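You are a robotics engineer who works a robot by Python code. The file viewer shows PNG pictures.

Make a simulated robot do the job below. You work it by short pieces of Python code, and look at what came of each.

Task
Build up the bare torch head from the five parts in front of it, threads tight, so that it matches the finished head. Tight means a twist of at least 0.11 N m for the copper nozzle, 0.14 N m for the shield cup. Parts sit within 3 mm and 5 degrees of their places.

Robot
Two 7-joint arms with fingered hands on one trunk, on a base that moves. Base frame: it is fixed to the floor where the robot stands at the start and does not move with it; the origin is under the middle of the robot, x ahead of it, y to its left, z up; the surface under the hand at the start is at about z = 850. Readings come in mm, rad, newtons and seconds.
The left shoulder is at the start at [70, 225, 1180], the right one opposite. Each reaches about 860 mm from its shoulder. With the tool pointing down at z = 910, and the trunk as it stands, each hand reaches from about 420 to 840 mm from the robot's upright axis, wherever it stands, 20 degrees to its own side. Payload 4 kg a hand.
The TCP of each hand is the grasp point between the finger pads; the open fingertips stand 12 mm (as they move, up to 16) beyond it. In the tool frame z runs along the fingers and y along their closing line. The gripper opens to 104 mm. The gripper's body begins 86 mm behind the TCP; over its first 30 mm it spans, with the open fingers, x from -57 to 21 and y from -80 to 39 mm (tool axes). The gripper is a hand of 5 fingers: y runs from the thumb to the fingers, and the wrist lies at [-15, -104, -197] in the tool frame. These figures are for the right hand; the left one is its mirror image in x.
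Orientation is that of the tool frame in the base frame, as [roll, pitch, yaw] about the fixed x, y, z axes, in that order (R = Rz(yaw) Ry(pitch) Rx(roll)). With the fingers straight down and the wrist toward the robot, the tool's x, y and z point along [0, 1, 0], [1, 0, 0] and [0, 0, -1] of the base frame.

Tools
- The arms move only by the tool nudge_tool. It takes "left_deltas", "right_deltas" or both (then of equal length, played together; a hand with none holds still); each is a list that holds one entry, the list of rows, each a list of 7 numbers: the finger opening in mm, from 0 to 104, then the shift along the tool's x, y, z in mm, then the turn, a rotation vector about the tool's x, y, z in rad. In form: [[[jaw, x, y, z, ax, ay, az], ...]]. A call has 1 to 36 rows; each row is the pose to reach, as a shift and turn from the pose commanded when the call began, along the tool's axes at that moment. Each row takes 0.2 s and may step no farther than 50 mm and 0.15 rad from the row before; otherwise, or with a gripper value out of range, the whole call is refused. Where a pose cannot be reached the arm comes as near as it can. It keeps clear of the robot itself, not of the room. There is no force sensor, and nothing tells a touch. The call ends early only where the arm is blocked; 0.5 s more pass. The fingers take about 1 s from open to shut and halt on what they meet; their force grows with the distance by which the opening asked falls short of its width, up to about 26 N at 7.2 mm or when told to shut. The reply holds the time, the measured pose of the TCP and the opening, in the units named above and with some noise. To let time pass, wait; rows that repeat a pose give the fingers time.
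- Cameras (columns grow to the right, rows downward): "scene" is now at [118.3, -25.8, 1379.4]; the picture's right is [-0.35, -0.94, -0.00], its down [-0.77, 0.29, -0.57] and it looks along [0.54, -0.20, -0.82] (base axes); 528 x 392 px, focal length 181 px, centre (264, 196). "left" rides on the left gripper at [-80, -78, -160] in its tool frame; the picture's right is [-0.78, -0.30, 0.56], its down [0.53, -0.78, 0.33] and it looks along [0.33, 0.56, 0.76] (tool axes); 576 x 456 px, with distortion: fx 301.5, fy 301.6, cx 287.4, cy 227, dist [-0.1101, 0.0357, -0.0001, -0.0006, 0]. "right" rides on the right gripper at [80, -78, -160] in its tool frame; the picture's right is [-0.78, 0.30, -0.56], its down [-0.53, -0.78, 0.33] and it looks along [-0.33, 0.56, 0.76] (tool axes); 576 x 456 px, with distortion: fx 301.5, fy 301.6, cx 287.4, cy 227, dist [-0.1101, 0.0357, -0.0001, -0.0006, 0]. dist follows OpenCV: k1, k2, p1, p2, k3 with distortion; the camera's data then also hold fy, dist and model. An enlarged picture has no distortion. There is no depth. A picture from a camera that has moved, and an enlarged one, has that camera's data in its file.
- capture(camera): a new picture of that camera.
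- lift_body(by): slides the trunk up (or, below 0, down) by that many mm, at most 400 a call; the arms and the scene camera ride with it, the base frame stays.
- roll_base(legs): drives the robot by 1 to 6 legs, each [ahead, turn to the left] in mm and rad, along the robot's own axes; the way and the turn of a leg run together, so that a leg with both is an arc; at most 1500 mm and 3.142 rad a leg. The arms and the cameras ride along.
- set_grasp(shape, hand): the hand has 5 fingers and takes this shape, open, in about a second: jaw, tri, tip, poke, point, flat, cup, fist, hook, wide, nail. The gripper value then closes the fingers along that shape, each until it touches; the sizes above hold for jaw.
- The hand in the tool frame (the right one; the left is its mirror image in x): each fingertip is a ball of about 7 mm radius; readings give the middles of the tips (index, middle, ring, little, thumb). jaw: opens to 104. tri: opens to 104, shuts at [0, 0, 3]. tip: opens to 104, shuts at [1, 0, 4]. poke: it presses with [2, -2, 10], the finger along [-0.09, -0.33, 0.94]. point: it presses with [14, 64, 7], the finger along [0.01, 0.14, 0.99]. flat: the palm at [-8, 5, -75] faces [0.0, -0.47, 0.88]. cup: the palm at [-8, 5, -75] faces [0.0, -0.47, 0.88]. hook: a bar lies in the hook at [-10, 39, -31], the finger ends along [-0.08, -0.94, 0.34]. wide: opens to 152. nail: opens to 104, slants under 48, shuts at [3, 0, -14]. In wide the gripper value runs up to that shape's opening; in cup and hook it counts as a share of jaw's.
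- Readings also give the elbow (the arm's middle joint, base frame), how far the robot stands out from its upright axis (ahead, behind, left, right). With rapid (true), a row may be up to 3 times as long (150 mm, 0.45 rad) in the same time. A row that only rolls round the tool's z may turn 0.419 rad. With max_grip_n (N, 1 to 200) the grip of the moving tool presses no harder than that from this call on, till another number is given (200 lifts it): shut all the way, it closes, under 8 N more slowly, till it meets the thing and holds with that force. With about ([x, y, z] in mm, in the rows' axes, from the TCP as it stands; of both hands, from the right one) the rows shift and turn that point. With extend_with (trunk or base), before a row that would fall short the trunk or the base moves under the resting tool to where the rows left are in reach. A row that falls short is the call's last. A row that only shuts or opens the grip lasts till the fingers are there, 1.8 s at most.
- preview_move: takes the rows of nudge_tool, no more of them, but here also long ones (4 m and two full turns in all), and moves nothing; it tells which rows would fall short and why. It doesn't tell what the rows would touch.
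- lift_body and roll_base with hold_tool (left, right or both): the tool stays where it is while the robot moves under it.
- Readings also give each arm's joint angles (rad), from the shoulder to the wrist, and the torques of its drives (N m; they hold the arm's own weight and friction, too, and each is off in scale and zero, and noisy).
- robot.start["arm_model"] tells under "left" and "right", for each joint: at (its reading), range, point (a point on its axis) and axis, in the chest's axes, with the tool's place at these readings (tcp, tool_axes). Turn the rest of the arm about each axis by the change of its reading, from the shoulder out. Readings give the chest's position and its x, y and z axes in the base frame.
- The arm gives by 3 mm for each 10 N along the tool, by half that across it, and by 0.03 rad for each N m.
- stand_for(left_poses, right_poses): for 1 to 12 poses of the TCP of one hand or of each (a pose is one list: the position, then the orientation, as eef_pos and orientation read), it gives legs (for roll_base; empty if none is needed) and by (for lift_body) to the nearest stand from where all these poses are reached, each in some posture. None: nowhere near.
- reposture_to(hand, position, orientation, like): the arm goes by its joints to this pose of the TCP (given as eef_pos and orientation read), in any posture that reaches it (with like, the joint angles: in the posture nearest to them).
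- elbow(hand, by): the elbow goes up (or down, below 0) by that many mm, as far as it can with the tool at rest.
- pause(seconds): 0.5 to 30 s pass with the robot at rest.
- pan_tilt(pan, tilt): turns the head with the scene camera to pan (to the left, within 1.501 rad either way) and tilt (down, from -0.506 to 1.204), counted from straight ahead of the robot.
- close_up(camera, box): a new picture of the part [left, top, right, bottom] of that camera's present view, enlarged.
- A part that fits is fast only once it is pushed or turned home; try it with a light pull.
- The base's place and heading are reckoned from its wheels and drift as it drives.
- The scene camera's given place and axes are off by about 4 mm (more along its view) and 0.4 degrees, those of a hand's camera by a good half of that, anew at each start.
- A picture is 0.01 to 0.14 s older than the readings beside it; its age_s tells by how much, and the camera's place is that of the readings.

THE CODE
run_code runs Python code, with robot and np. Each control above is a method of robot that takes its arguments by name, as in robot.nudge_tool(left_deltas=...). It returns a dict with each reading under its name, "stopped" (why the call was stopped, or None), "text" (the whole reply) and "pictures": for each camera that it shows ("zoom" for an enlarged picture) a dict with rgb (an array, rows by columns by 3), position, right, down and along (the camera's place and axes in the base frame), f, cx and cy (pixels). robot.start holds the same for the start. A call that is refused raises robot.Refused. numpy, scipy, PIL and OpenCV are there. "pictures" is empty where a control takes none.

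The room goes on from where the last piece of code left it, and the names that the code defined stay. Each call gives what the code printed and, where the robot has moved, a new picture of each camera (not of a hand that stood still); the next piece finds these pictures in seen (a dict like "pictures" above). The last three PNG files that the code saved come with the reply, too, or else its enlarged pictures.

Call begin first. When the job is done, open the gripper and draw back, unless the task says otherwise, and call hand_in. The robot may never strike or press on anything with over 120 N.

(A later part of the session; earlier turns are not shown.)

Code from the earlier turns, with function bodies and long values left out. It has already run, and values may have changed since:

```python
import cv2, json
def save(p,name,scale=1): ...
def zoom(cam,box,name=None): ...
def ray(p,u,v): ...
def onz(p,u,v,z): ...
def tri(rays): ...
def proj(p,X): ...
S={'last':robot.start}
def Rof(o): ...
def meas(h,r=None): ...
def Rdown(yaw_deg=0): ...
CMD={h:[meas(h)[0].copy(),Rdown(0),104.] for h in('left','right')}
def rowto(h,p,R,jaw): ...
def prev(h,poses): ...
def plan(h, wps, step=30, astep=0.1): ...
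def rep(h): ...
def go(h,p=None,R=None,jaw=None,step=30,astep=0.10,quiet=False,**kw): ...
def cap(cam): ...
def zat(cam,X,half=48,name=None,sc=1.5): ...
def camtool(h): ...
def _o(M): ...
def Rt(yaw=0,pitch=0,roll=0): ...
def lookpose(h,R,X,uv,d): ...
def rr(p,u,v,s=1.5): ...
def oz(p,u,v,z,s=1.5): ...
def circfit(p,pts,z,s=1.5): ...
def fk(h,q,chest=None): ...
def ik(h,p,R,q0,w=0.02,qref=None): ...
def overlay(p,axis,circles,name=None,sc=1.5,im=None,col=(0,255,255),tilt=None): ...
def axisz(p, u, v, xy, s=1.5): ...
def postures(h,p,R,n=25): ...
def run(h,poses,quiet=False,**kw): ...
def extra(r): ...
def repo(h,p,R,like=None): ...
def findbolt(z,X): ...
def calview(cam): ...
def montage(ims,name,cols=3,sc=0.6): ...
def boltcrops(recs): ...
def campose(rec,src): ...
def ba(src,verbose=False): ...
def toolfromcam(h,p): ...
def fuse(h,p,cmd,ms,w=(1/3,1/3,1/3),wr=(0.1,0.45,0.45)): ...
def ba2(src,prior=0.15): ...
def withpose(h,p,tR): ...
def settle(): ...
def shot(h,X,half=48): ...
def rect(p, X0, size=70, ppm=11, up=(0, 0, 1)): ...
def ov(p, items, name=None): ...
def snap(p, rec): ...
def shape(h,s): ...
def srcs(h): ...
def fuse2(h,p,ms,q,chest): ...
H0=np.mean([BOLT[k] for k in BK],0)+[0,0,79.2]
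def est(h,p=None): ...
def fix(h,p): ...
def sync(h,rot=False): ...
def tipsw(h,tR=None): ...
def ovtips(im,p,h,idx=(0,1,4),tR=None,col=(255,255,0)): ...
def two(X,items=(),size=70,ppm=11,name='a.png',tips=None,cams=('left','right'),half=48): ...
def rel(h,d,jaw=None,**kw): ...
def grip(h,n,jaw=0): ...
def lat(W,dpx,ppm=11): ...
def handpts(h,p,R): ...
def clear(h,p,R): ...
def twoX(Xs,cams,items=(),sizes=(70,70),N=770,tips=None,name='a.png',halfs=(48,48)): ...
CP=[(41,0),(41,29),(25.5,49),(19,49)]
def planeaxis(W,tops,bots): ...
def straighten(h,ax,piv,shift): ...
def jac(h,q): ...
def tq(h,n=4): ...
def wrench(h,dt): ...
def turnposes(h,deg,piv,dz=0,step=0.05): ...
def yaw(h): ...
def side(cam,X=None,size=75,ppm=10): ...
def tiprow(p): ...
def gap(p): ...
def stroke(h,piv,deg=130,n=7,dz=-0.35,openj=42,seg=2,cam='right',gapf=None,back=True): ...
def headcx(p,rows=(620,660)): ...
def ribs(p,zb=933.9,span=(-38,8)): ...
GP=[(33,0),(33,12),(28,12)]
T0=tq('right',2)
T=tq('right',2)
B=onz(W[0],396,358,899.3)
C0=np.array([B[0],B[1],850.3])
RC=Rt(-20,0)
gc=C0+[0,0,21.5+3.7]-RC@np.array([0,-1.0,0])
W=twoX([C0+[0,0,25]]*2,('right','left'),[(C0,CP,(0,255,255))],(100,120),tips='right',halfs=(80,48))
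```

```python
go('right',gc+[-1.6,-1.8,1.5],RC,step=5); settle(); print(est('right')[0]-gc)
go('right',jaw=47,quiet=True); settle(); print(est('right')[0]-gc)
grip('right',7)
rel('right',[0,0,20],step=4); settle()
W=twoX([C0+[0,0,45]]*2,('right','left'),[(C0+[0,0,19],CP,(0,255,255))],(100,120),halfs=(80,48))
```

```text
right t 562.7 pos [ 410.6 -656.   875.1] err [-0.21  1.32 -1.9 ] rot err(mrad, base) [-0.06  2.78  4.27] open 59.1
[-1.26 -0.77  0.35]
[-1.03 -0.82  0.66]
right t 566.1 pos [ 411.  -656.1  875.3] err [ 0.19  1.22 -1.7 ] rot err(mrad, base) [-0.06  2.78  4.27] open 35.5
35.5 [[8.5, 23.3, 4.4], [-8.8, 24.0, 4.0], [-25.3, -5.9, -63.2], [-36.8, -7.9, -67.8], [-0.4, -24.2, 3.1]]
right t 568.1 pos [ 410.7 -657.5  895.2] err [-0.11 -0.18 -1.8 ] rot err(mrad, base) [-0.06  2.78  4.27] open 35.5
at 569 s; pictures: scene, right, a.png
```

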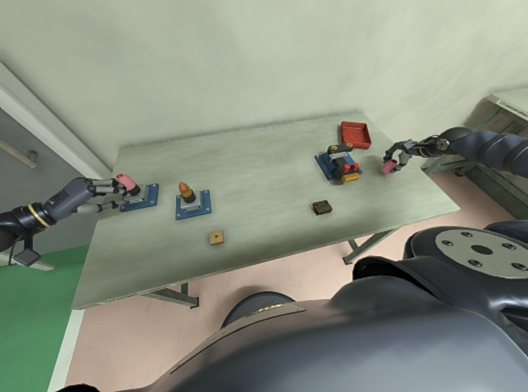

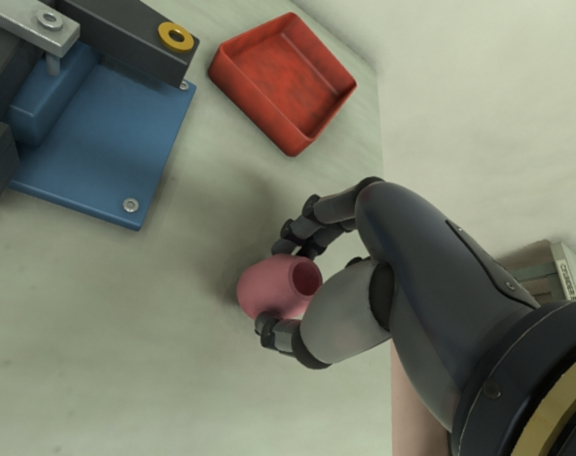

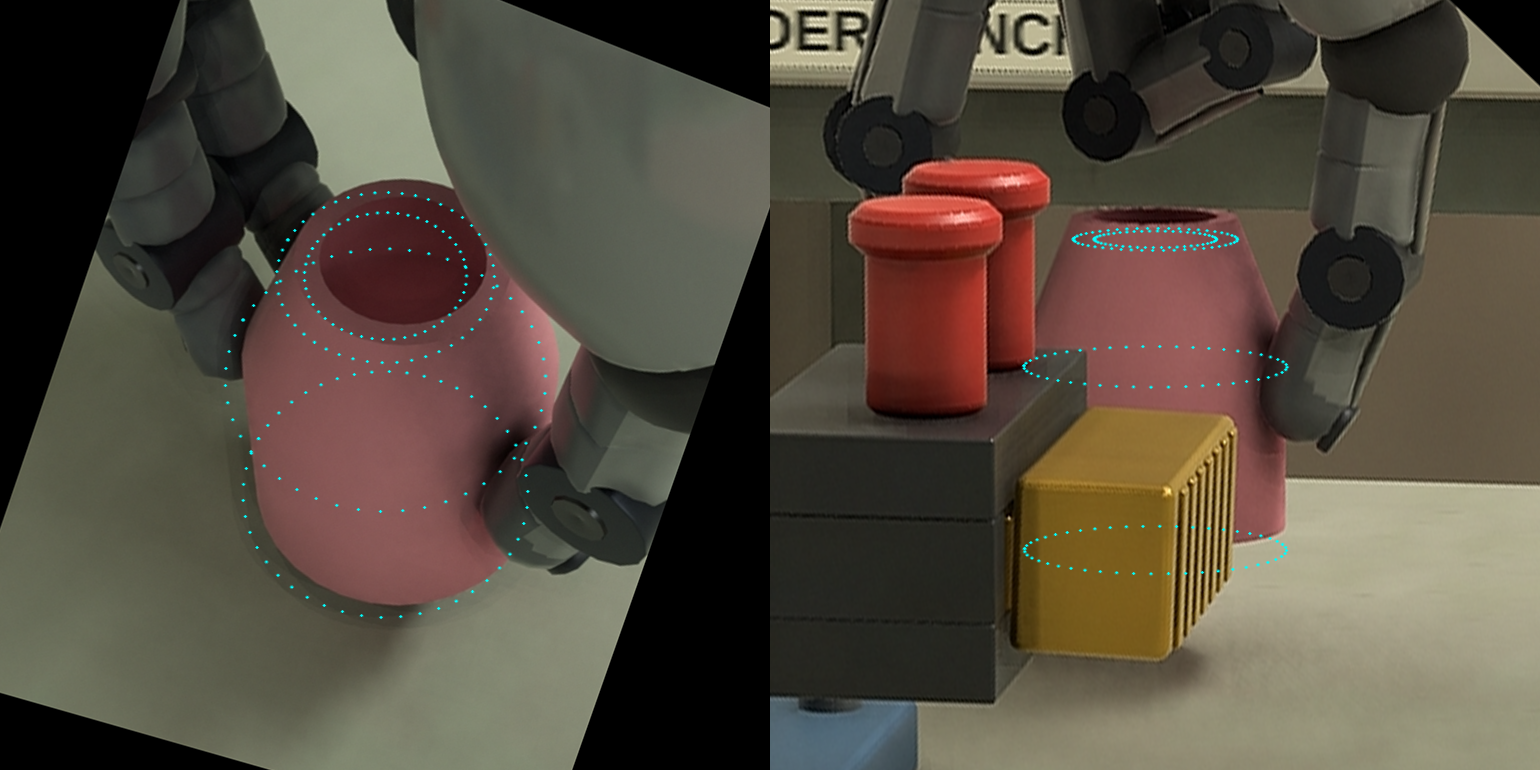

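```python
rel('right',[0,0,150],step=12)
go('right',[470,-350,1045],Rt(10,0),step=20,astep=0.06); print(S['last']['right_joint angles'])
go('right',[H0[0],H0[1],1040],Rt(65,0),step=20,astep=0.06); sync('right'); q0=np.array(S['last']['right_joint angles']); print(q0)
for rg in(range(60,-41,-20),range(80,141,20)):
    q=q0.copy()
    for yw in rg:
        q,e,m=ik('right',np.array([H0[0],H0[1],950]),Rt(yw,0),q); print(yw,q,round(e,2),round(m,2),fk('right',q)[2][3])
go('right',[H0[0]+0.5,H0[1]+0.8,976.5+25+3],step=6); settle()
W=two(H0+[0,0,45],[],size=95,ppm=8,cams=('right','left'),half=72)
```

```text
right t 571.6 pos [ 411.3 -657.  1045.7] err [ 0.49  0.32 -1.3 ] rot err(mrad, base) [-0.74  0.9   4.27] open 36.0
right t 575.3 pos [ 470.5 -348.8 1043.9] err [ 0.5  1.2 -1.1] rot err(mrad, base) [-4.74  3.82  2.66] open 36.0
[1.182, 1.485, -1.025, 2.145, 1.319, -1.157, 0.522]
right t 580.4 pos [ 531.3   94.9 1036.4] err [-2.93  1.77 -3.6 ] rot err(mrad, base) [ 2.29  1.14 -0.26] open 36.0
sync right [-2.37  1.89 -3.61] [ 2.44 -0.3   0.13]
[ 1.41  0.24 -1.26  1.55  1.32 -1.19  0.13]
60 [ 1.27  0.26 -1.34  1.57  1.14 -1.08  0.23] 0.0 0.66 [ 380.03 -291.05 1110.26]
40 [ 1.24  0.23 -1.34  1.65  0.86 -1.23  0.69] 0.0 0.63 [ 379.4  -280.99 1101.77]
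20 [ 1.23  0.16 -1.35  1.66  0.68 -1.44  1.07] 0.0 0.56 [ 380.97 -257.17 1096.15]
0 [ 1.22  0.06 -1.35  1.61  0.57 -1.67  1.37] 0.0 0.34 [ 381.43 -223.85 1092.46]
-20 [ 1.21 -0.06 -1.33  1.49  0.52 -1.88  1.63] 0.0 0.13 [ 378.06 -185.94 1089.63]
-40 [ 1.3  -0.15 -1.42  1.31  0.67 -1.99  1.96] 0.0 0.02 [ 381.69 -154.14 1118.63]
80 [ 1.25  0.23 -1.29  1.43  1.41 -1.1  -0.3 ] 0.0 0.63 [ 380.79 -281.24 1106.33]
100 [ 1.25  0.15 -1.22  1.23  1.61 -1.26 -0.79] 0.0 0.55 [ 384.03 -254.43 1104.71]
120 [ 1.28  0.03 -1.19  0.99  1.73 -1.47 -1.21] 0.0 0.43 [ 388.25 -215.28 1114.61]
140 [ 1.34 -0.13 -1.2   0.7   1.77 -1.69 -1.62] 0.0 0.27 [ 387.63 -163.85 1135.05]
right t 582.5 pos [ 535.5   93.9 1003.4] err [ 0.77 -0.03 -1.1 ] rot err(mrad, base) [-7.3   2.3  -0.26] open 36.0
at 583 s; pictures: scene, right, a.png
```

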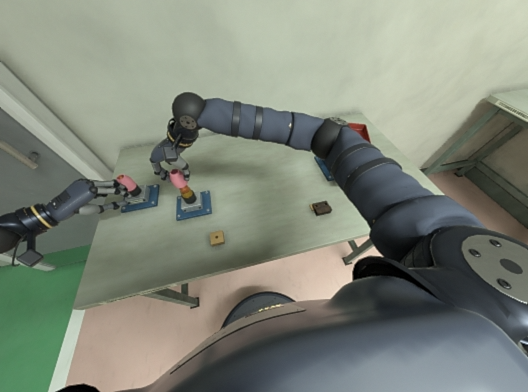

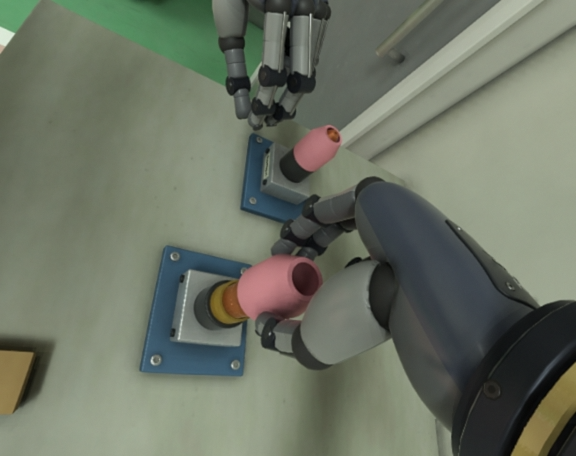

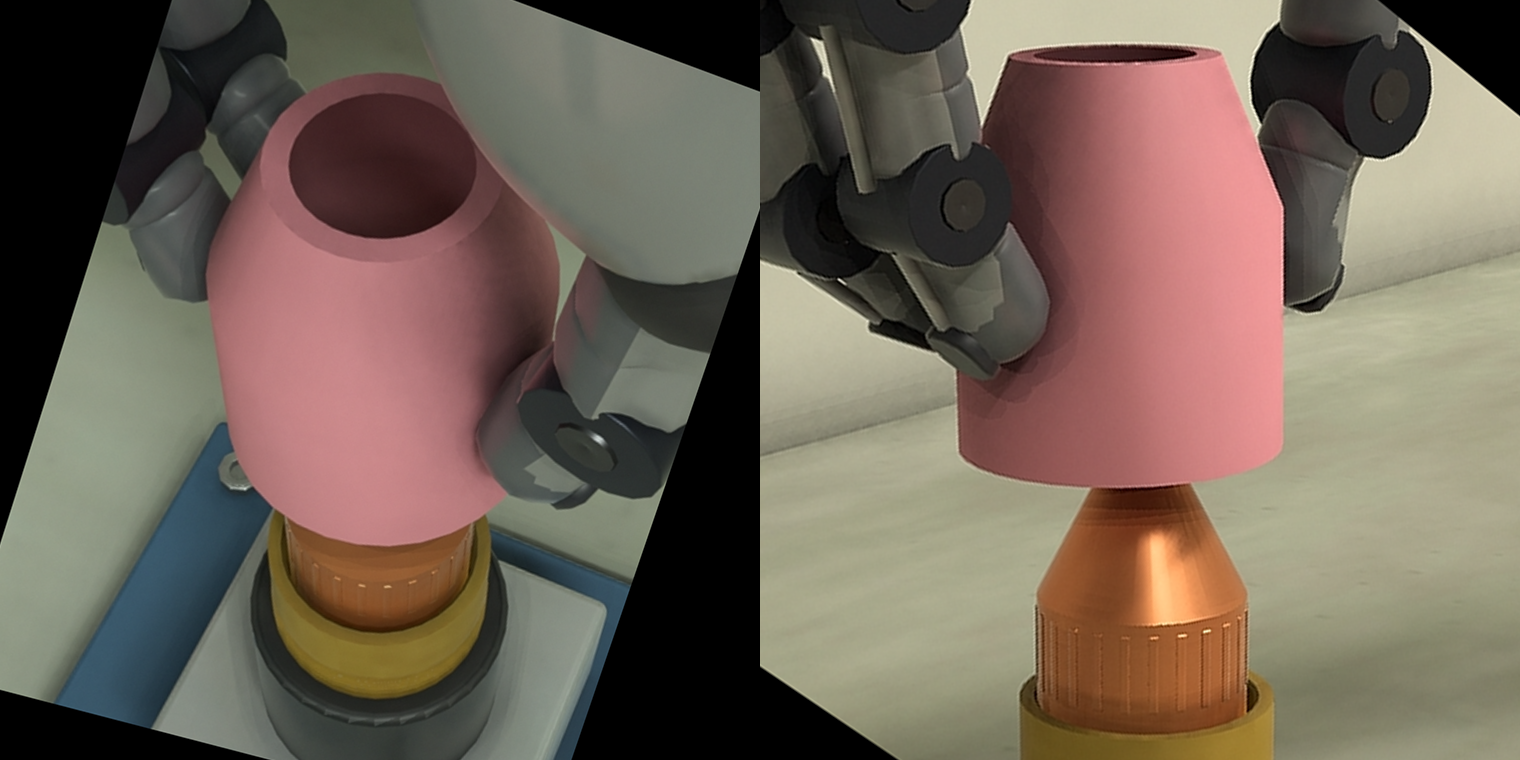

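```python
ax=planeaxis(W,[(382.5,166),(355,55)],[(384,425),(361,450)]); print(np.degrees(ax))
d=lat(W,[4,361-383],8); print(d)
p,R=straighten('right',ax,H0+[0,0,37],[-d[0],-d[1],-4]); go('right',p,R,step=3)
rel('right',[0,0,-23],step=3); T0=tq('right',2)
W=two(H0+[0,0,20],[],size=95,ppm=8,cams=('right','left'),half=72)
```

```text
[ 0.57  0.49 57.29]
[2.97 0.43]
right t 583.9 pos [ 533.    92.9 1000.3] err [ 1.5  -0.38 -0.21] rot err(mrad, base) [-3.23  0.92  0.75] open 36.0
right t 585.8 pos [530.9  92.2 978.4] err [-0.6  -1.08  0.89] rot err(mrad, base) [-3.23  0.92  0.75] open 33.4
at 587 s; pictures: scene, right, a.png
```

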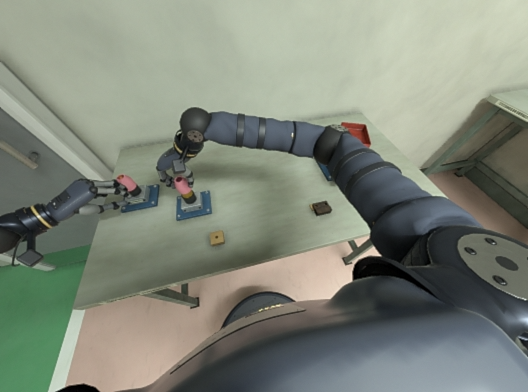

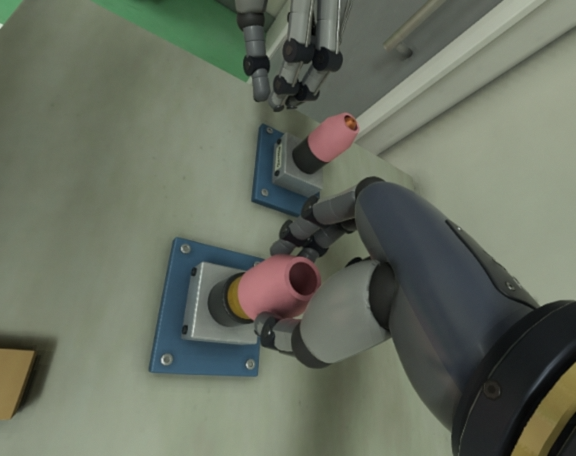

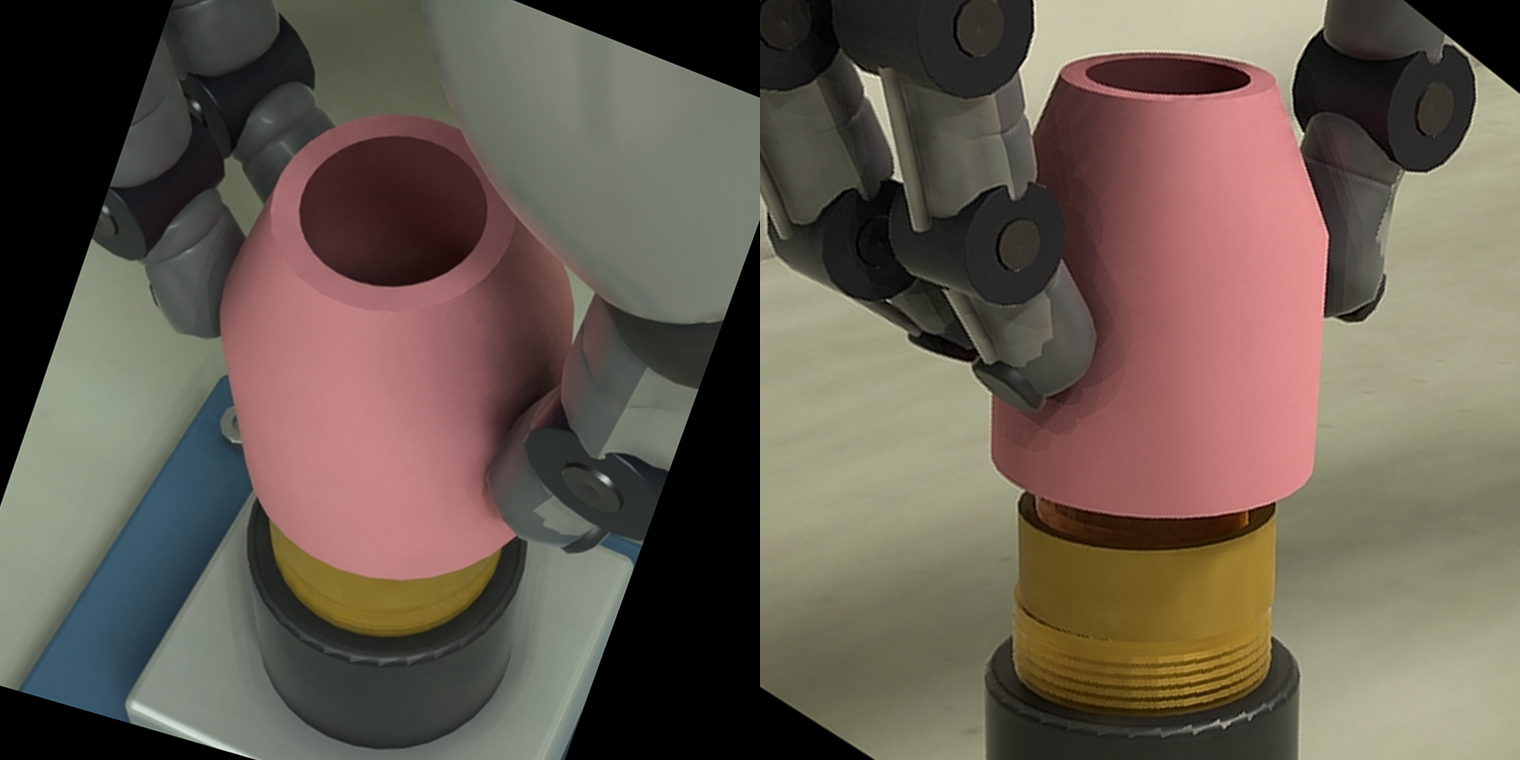

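```python
ax=planeaxis(W,[(393.5,211),(408.5,76)],[(398.5,462),(392.5,465)]); print(np.degrees(ax))
d=lat(W,[10,7],8); print(d)
p,R=straighten('right',ax,H0+[0,0,10],[-d[0],-d[1],-2]); go('right',p,R,step=3,astep=0.02); T=tq('right',2); print(wrench('right',T-T0))
W=two(H0+[0,0,20],[],size=95,ppm=8,cams=('right','left'),half=72)
```

```text
[-2.63  0.24 57.24]
[-0.17 -1.38]
right t 587.9 pos [533.2  93.  976.9] err [ 0.34 -1.56  1.29] rot err(mrad, base) [-1.21  1.86  1.1 ] open 33.1
[-0.25  0.74 -0.49 -0.05 -0.01 -0.03]
at 589 s; pictures: scene, a.png
```

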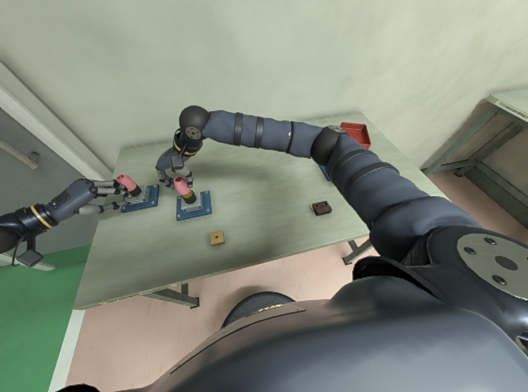

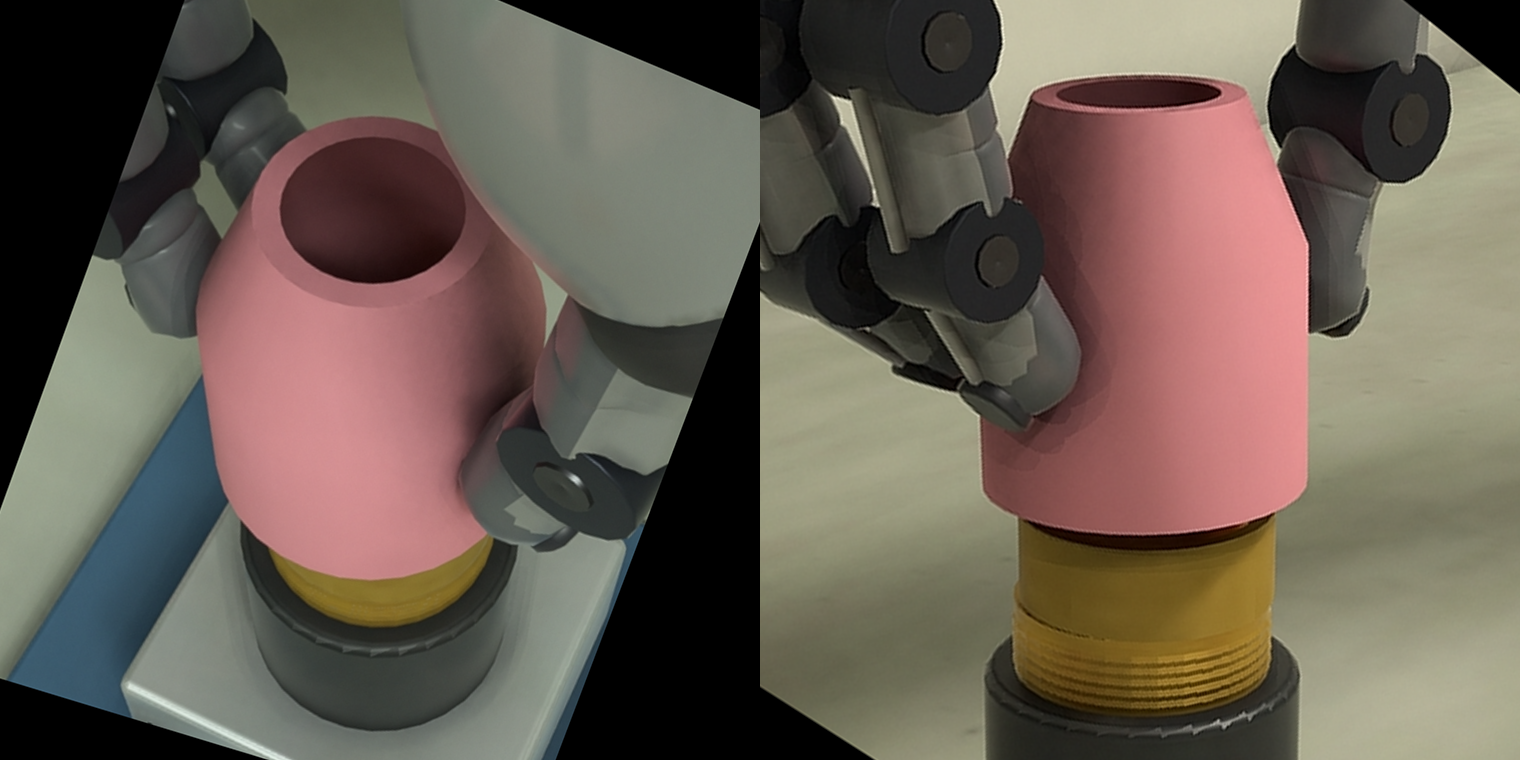

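```python
d=lat(W,[-5,0],8); print(d)
rel('right',[-d[0],-d[1],-1],quiet=True); T0=tq('right',2)
for i in range(8):
    rel('right',[0,0,-1.5 if i<4 else -2.5],step=1.5,quiet=True); T=tq('right',2); w=wrench('right',T-T0); print(CMD['right'][0],est('right')[0],w)
    if w[2]<-2.5: break
W=two(H0+[0,0,10],[],size=95,ppm=8,cams=('right','left'),half=72)
```

```text
[-0.34  0.54]
[533.19  94.02 973.11] [533.61  93.39 973.94] [-0.08  0.11  0.2  -0.06  0.02 -0.02]
[533.19  94.02 971.61] [534.43  92.77 972.42] [ 0.21  0.37 -0.24 -0.04  0.    0.02]
[533.19  94.02 970.11] [535.14  93.   970.9 ] [ 0.05  0.03  0.14 -0.03  0.03 -0.01]
[533.19  94.02 968.61] [534.1   93.06 969.26] [-0.25  0.23  0.41 -0.11 -0.02 -0.04]
[533.19  94.02 966.11] [534.85  92.94 967.01] [-0.05  0.24  0.23 -0.1   0.02 -0.01]
[533.19  94.02 963.61] [534.16  93.37 963.32] [-0.13  0.08  0.15 -0.05 -0.01 -0.01]
[533.19  94.02 961.11] [533.58  93.66 961.06] [-0.42 -0.11  0.1   0.   -0.05 -0.04]
[533.19  94.02 958.61] [534.56  93.32 958.4 ] [-0.45  0.28  0.31 -0.09 -0.06 -0.04]
at 603 s; pictures: scene, right, a.png
```

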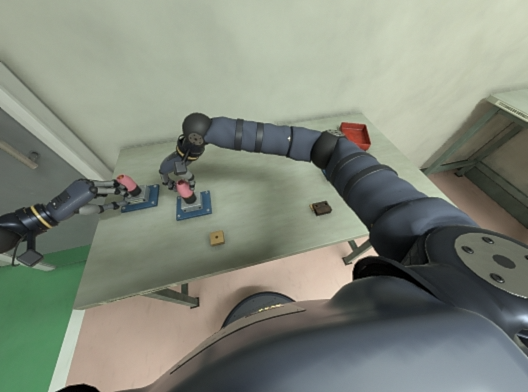

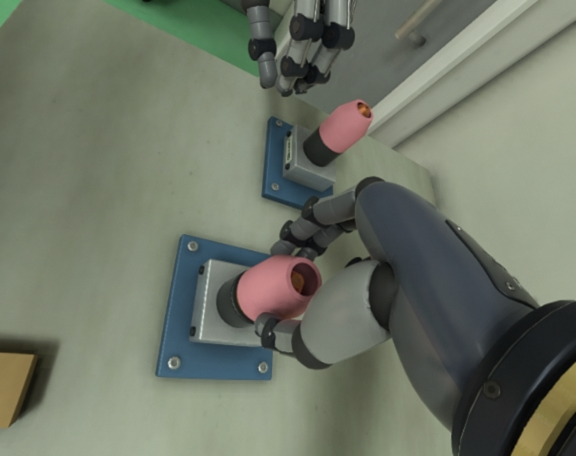

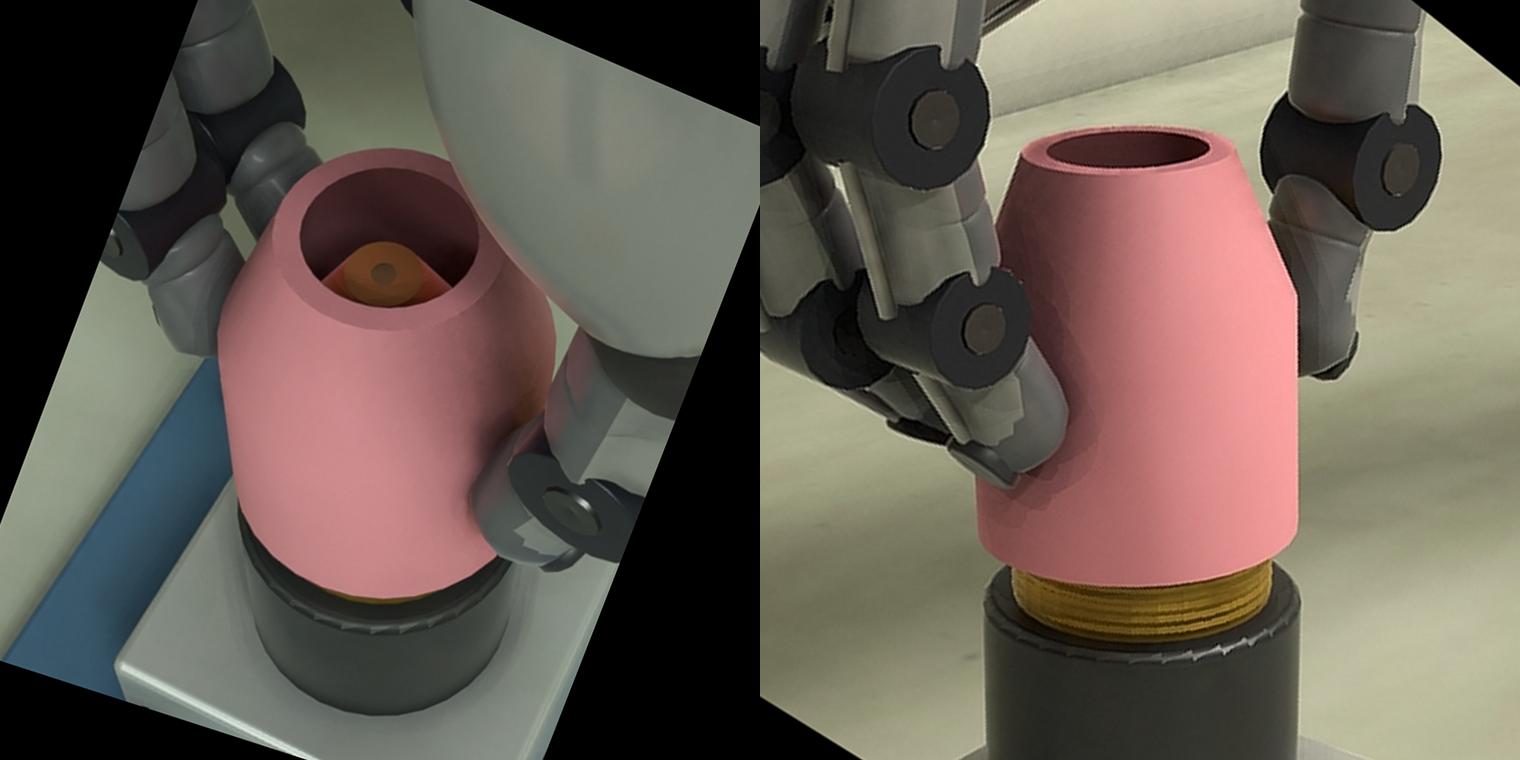

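```python
d=lat(W,[4,-8],8); print(d)
rel('right',[-d[0],-d[1],-1.5],quiet=True); T0=tq('right',2)
for i in range(8):
    rel('right',[0,0,-1.0],step=1.5,quiet=True); T=tq('right',2); w=wrench('right',T-T0); print(CMD['right'][0],est('right')[0],w)
    if w[2]<-2.2: break
W=two(H0+[0,0,10],[],size=95,ppm=8,cams=('right','left'),half=72)
```

```text
[ 1.23 -0.08]
[531.97  94.1  956.11] [533.73  93.82 955.24] [ 0.16  0.33 -0.15  0.02 -0.01 -0.  ]
[531.97  94.1  955.11] [533.96  92.68 955.23] [ 0.6  -1.06  0.85  0.09 -0.04 -0.  ]
[531.97  94.1  954.11] [533.29  93.48 954.4 ] [-1.87  0.86 -3.1   0.01  0.02  0.03]
at 610 s; pictures: scene, right, a.png
```

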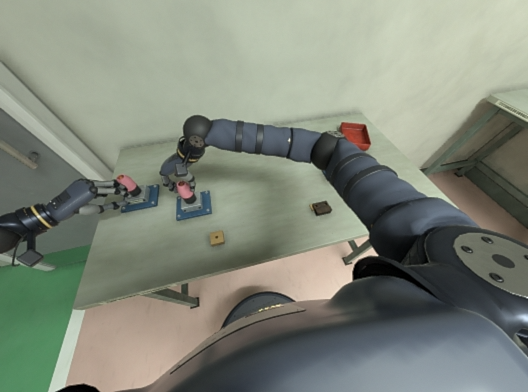

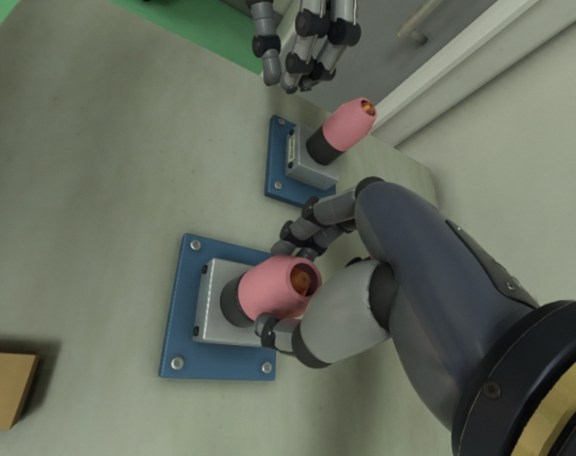

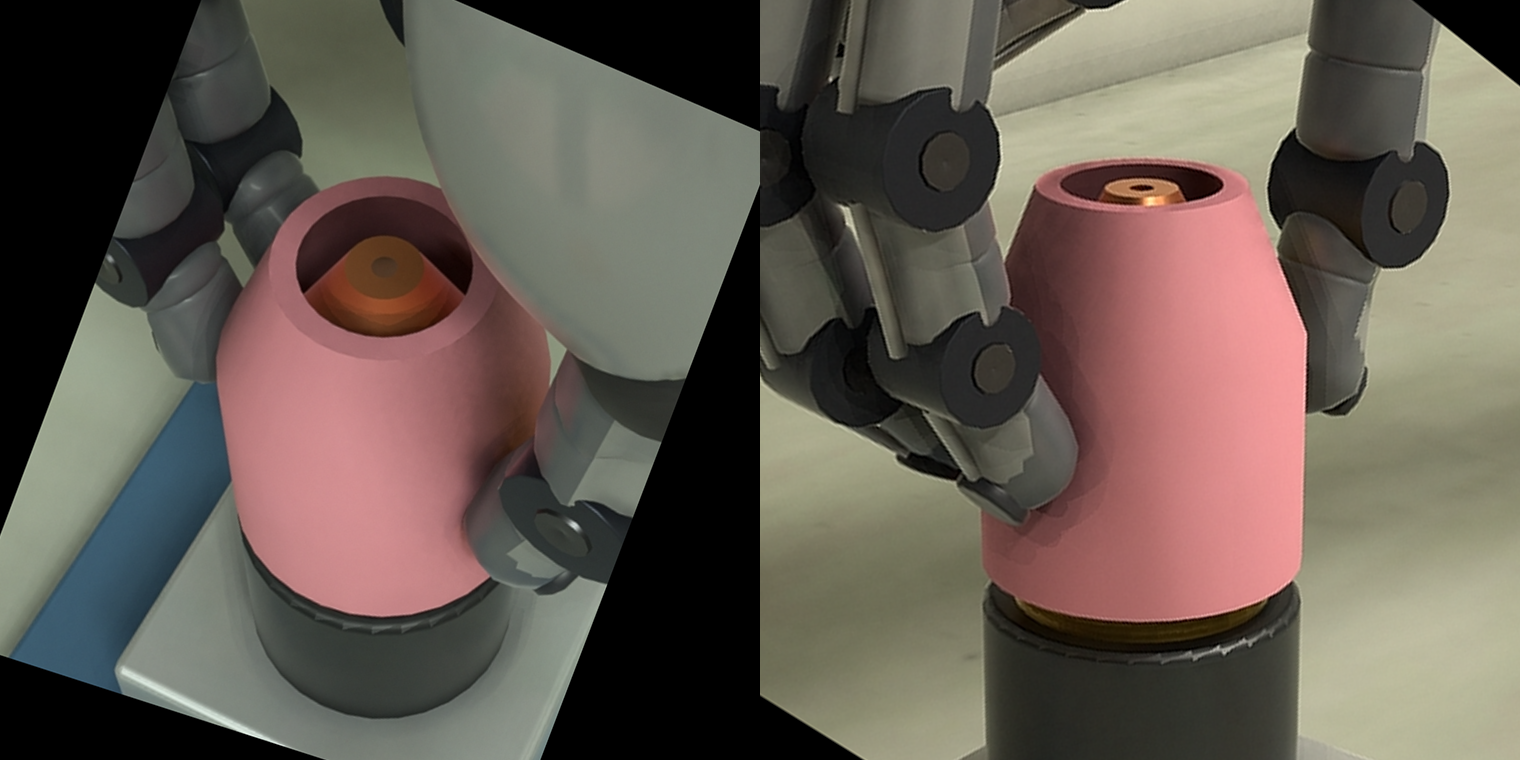

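```python
def cupview(): return rect(shot('left',H0+[0,0,-15],60),H0+[0,0,-15],110,8)
def cupgap(p):
    im=cv2.GaussianBlur(p['rgb'].astype(np.float32),(0,0),1); c=int(p['cx']); col=im[:,c-12:c+12].mean(1)
    g=np.gradient(col[:,0]); f=lambda i:i+0.5*(g[i-1]-g[i+1])/(g[i-1]-2*g[i]+g[i+1])
    i=470+np.argmin(g[470:560]); j=720+np.argmax(g[720:800]); return round(float(f(i)),1),round(float(f(j)),1)
PIV=CMD['right'][0]+np.array([0.8,-0.4,0])
b0=cupview(); print(cupgap(b0))
run('right',turnposes('right',-32,PIV,dz=-0.1),quiet=True); T=tq('right',2); print(wrench('right',T-T0),cupgap(cupview()))
run('right',turnposes('right',-33,PIV,dz=-0.2),quiet=True); T=tq('right',2); b1=cupview(); print(cupgap(b1))
go('right',jaw=56,quiet=True); T1=tq('right',2); print('load',wrench('right',T-T1)); b2=cupview(); print(cupgap(b2),yaw('right'),S['last']['right_joint angles'])
montage([b0['rgb'],b2['rgb']],'a.png',2,0.9)
```

```text
(498.6, 768.7)
[-1.03 -0.27 -3.   -0.21 -0.45 -0.31] (501.9, 771.1)
(500.4, 768.5)
load [-0.17  0.13 -0.31  0.08  0.    0.01]
(501.1, 769.3) -0.008312913748489713 [1.262, 0.082, -1.388, 1.627, 0.628, -1.628, 1.426]
at 620 s; pictures: scene, right, a.png
```

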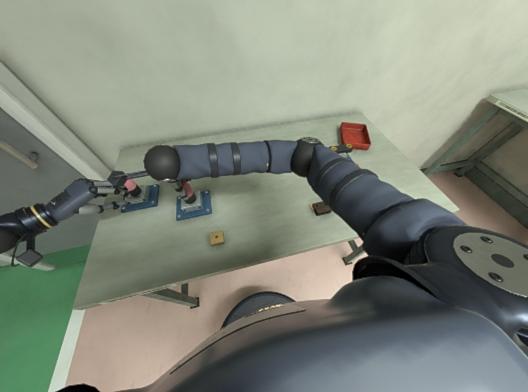

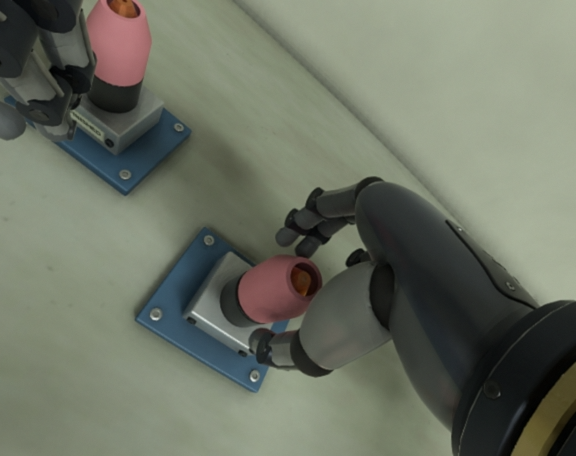

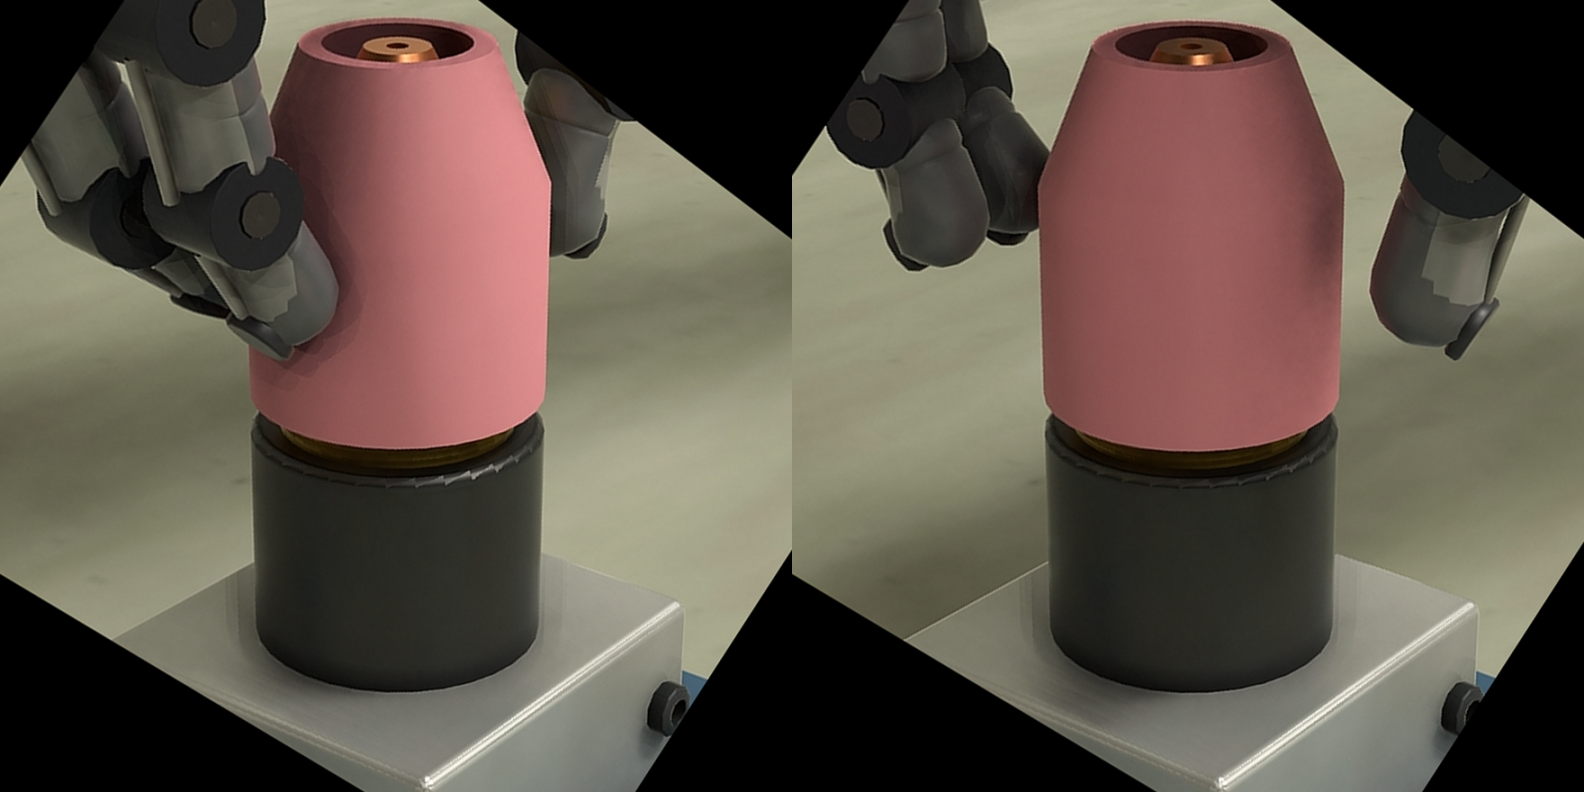

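```python
def cstroke(deg=120,n=7,dz=-0.5):
    h='right'
    run(h,turnposes(h,deg,PIV,step=0.12),quiet=True); settle()
    p,R,_=CMD[h]; run(h,[(p,R,0)],quiet=True,max_grip_n=n); settle()
    run(h,turnposes(h,-deg,PIV,dz=dz,step=0.08),quiet=True); T=tq(h,2); op=S['last']['right_opening']
    go(h,jaw=56,quiet=True); T1=tq(h,2); b=cupview(); g=cupgap(b)
    print('gap px',round(g[1]-g[0],1),'load',wrench(h,T-T1),'open',op,'pos err',est(h)[0]-CMD[h][0],S['last']['right_joint angles'])
    return b
CS=[cstroke() for i in range(3)]
montage([b['rgb'] for b in CS],'a.png',3,0.6)
```

```text
gap px 264.5 load [-1.45 -2.43 -0.24 -0.06 -0.02 -0.06] open 34.8 pos err [ 1.39 -2.21 -0.94] [1.286, 0.089, -1.41, 1.627, 0.654, -1.614, 1.445]
gap px 260.4 load [-0.04 -2.59 -1.3   0.03  0.08  0.05] open 33.1 pos err [ 1.6  -2.27 -0.76] [1.314, 0.098, -1.452, 1.63, 0.684, -1.581, 1.475]
gap px 256.6 load [-0.39 -2.49 -0.69  0.14  0.04  0.09] open 32.6 pos err [ 1.68 -1.55 -0.91] [1.335, 0.096, -1.473, 1.623, 0.705, -1.571, 1.484]
at 669 s; pictures: scene, a.png
```

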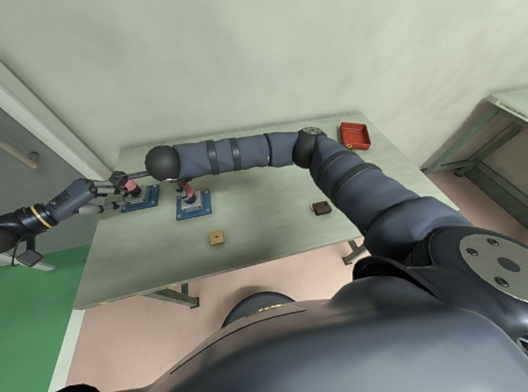

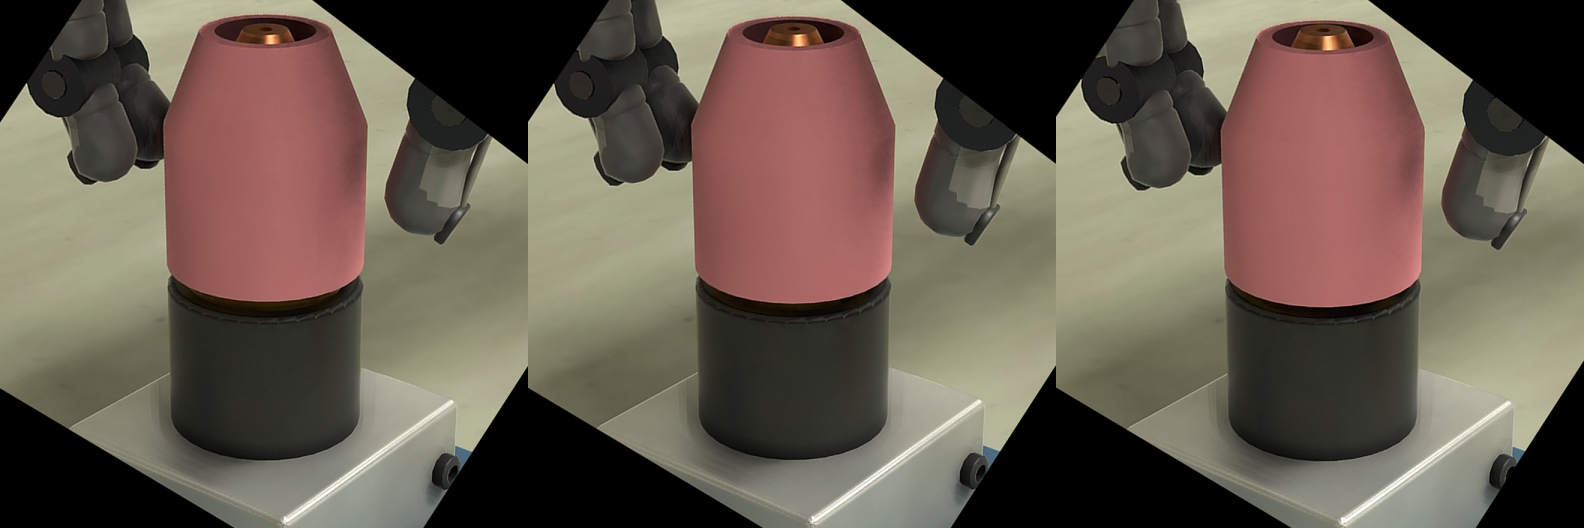

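```python
last=256.6
for i in range(7):
    b=cstroke(); CS.append(b); g=cupgap(b); g=g[1]-g[0]
    if last-g<2.8: break
    last=g
montage([b['rgb'] for b in CS[-3:]],'a.png',3,0.6)
```

```text
gap px 252.8 load [-0.52 -2.01 -0.57  0.04  0.04  0.03] open 34.2 pos err [ 2.17 -1.39 -0.53] [1.374, 0.099, -1.508, 1.623, 0.742, -1.548, 1.517]
gap px 248.9 load [-0.56 -2.47 -0.42 -0.03  0.03 -0.  ] open 34.5 pos err [ 1.99 -1.29 -0.89] [1.407, 0.101, -1.546, 1.627, 0.768, -1.525, 1.541]
gap px 245.4 load [-1.04 -2.27 -0.18  0.13  0.08  0.09] open 35.4 pos err [ 1.32 -2.08 -0.72] [1.433, 0.103, -1.583, 1.625, 0.794, -1.496, 1.562]
gap px 241.3 load [-0.6  -2.17 -0.57 -0.   -0.04 -0.  ] open 34.0 pos err [ 1.44 -2.05 -1.08] [1.468, 0.101, -1.621, 1.628, 0.82, -1.471, 1.588]
gap px 237.3 load [ 0.21 -2.65 -0.51  0.    0.04  0.  ] open 33.1 pos err [ 3.06 -1.94 -0.53] [1.513, 0.101, -1.66, 1.625, 0.866, -1.438, 1.609]
gap px 235.8 load [ 1.43  3.03 -0.01 -0.08  0.03 -0.21] open 35.6 pos err [ 1.67 -1.02 -0.56] [1.532, 0.091, -1.698, 1.623, 0.873, -1.419, 1.642]
at 766 s; pictures: scene, a.png
```

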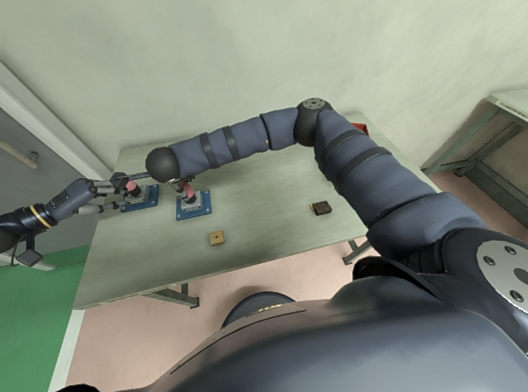

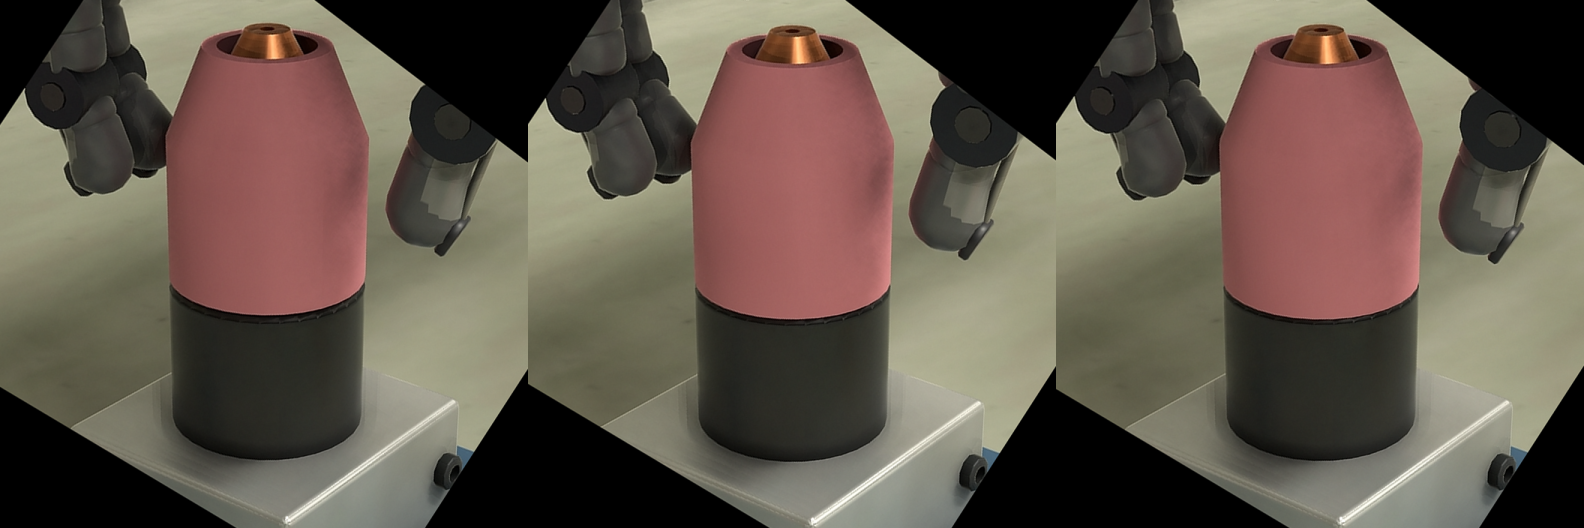

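```python
h='right'
run(h,turnposes(h,65,PIV,step=0.12),quiet=True); settle()
REF=[]
for k in range(5):
    run(h,turnposes(h,-9,PIV),quiet=True); REF.append(tq(h,3))
run(h,turnposes(h,45,PIV,step=0.12),quiet=True); settle()
p,R,_=CMD[h]; run(h,[(p,R,0)],quiet=True,max_grip_n=10); settle()
for k in range(5):
    run(h,turnposes(h,-9,PIV),quiet=True); T=tq(h,3); g=cupgap(cupview()); print(round(yaw(h)),round(g[1]-g[0],1),wrench(h,T-REF[k]))
go(h,jaw=58,quiet=True); T1=tq(h,3); print('load',wrench(h,T-T1)); b=cupview(); g=cupgap(b); print(g[1]-g[0])
save(b,'a.png')
```

```text
56 235.8 [-0.34 -0.55 -0.6   0.05  0.13 -0.14]
47 235.5 [-2.22  0.84 -0.9   0.05  0.05 -0.24]
38 235.2 [ 1.8  -3.68 -2.36  0.    0.03 -0.29]
29 235.2 [ 0.71 -3.38 -0.96  0.08  0.1  -0.16]
20 235.7 [-0.52  2.56 -0.86  0.05  0.15 -0.24]
load [-0.99  2.61 -0.67 -0.01  0.08 -0.24]
235.69999999999993
at 803 s; pictures: scene, right, a.png
```

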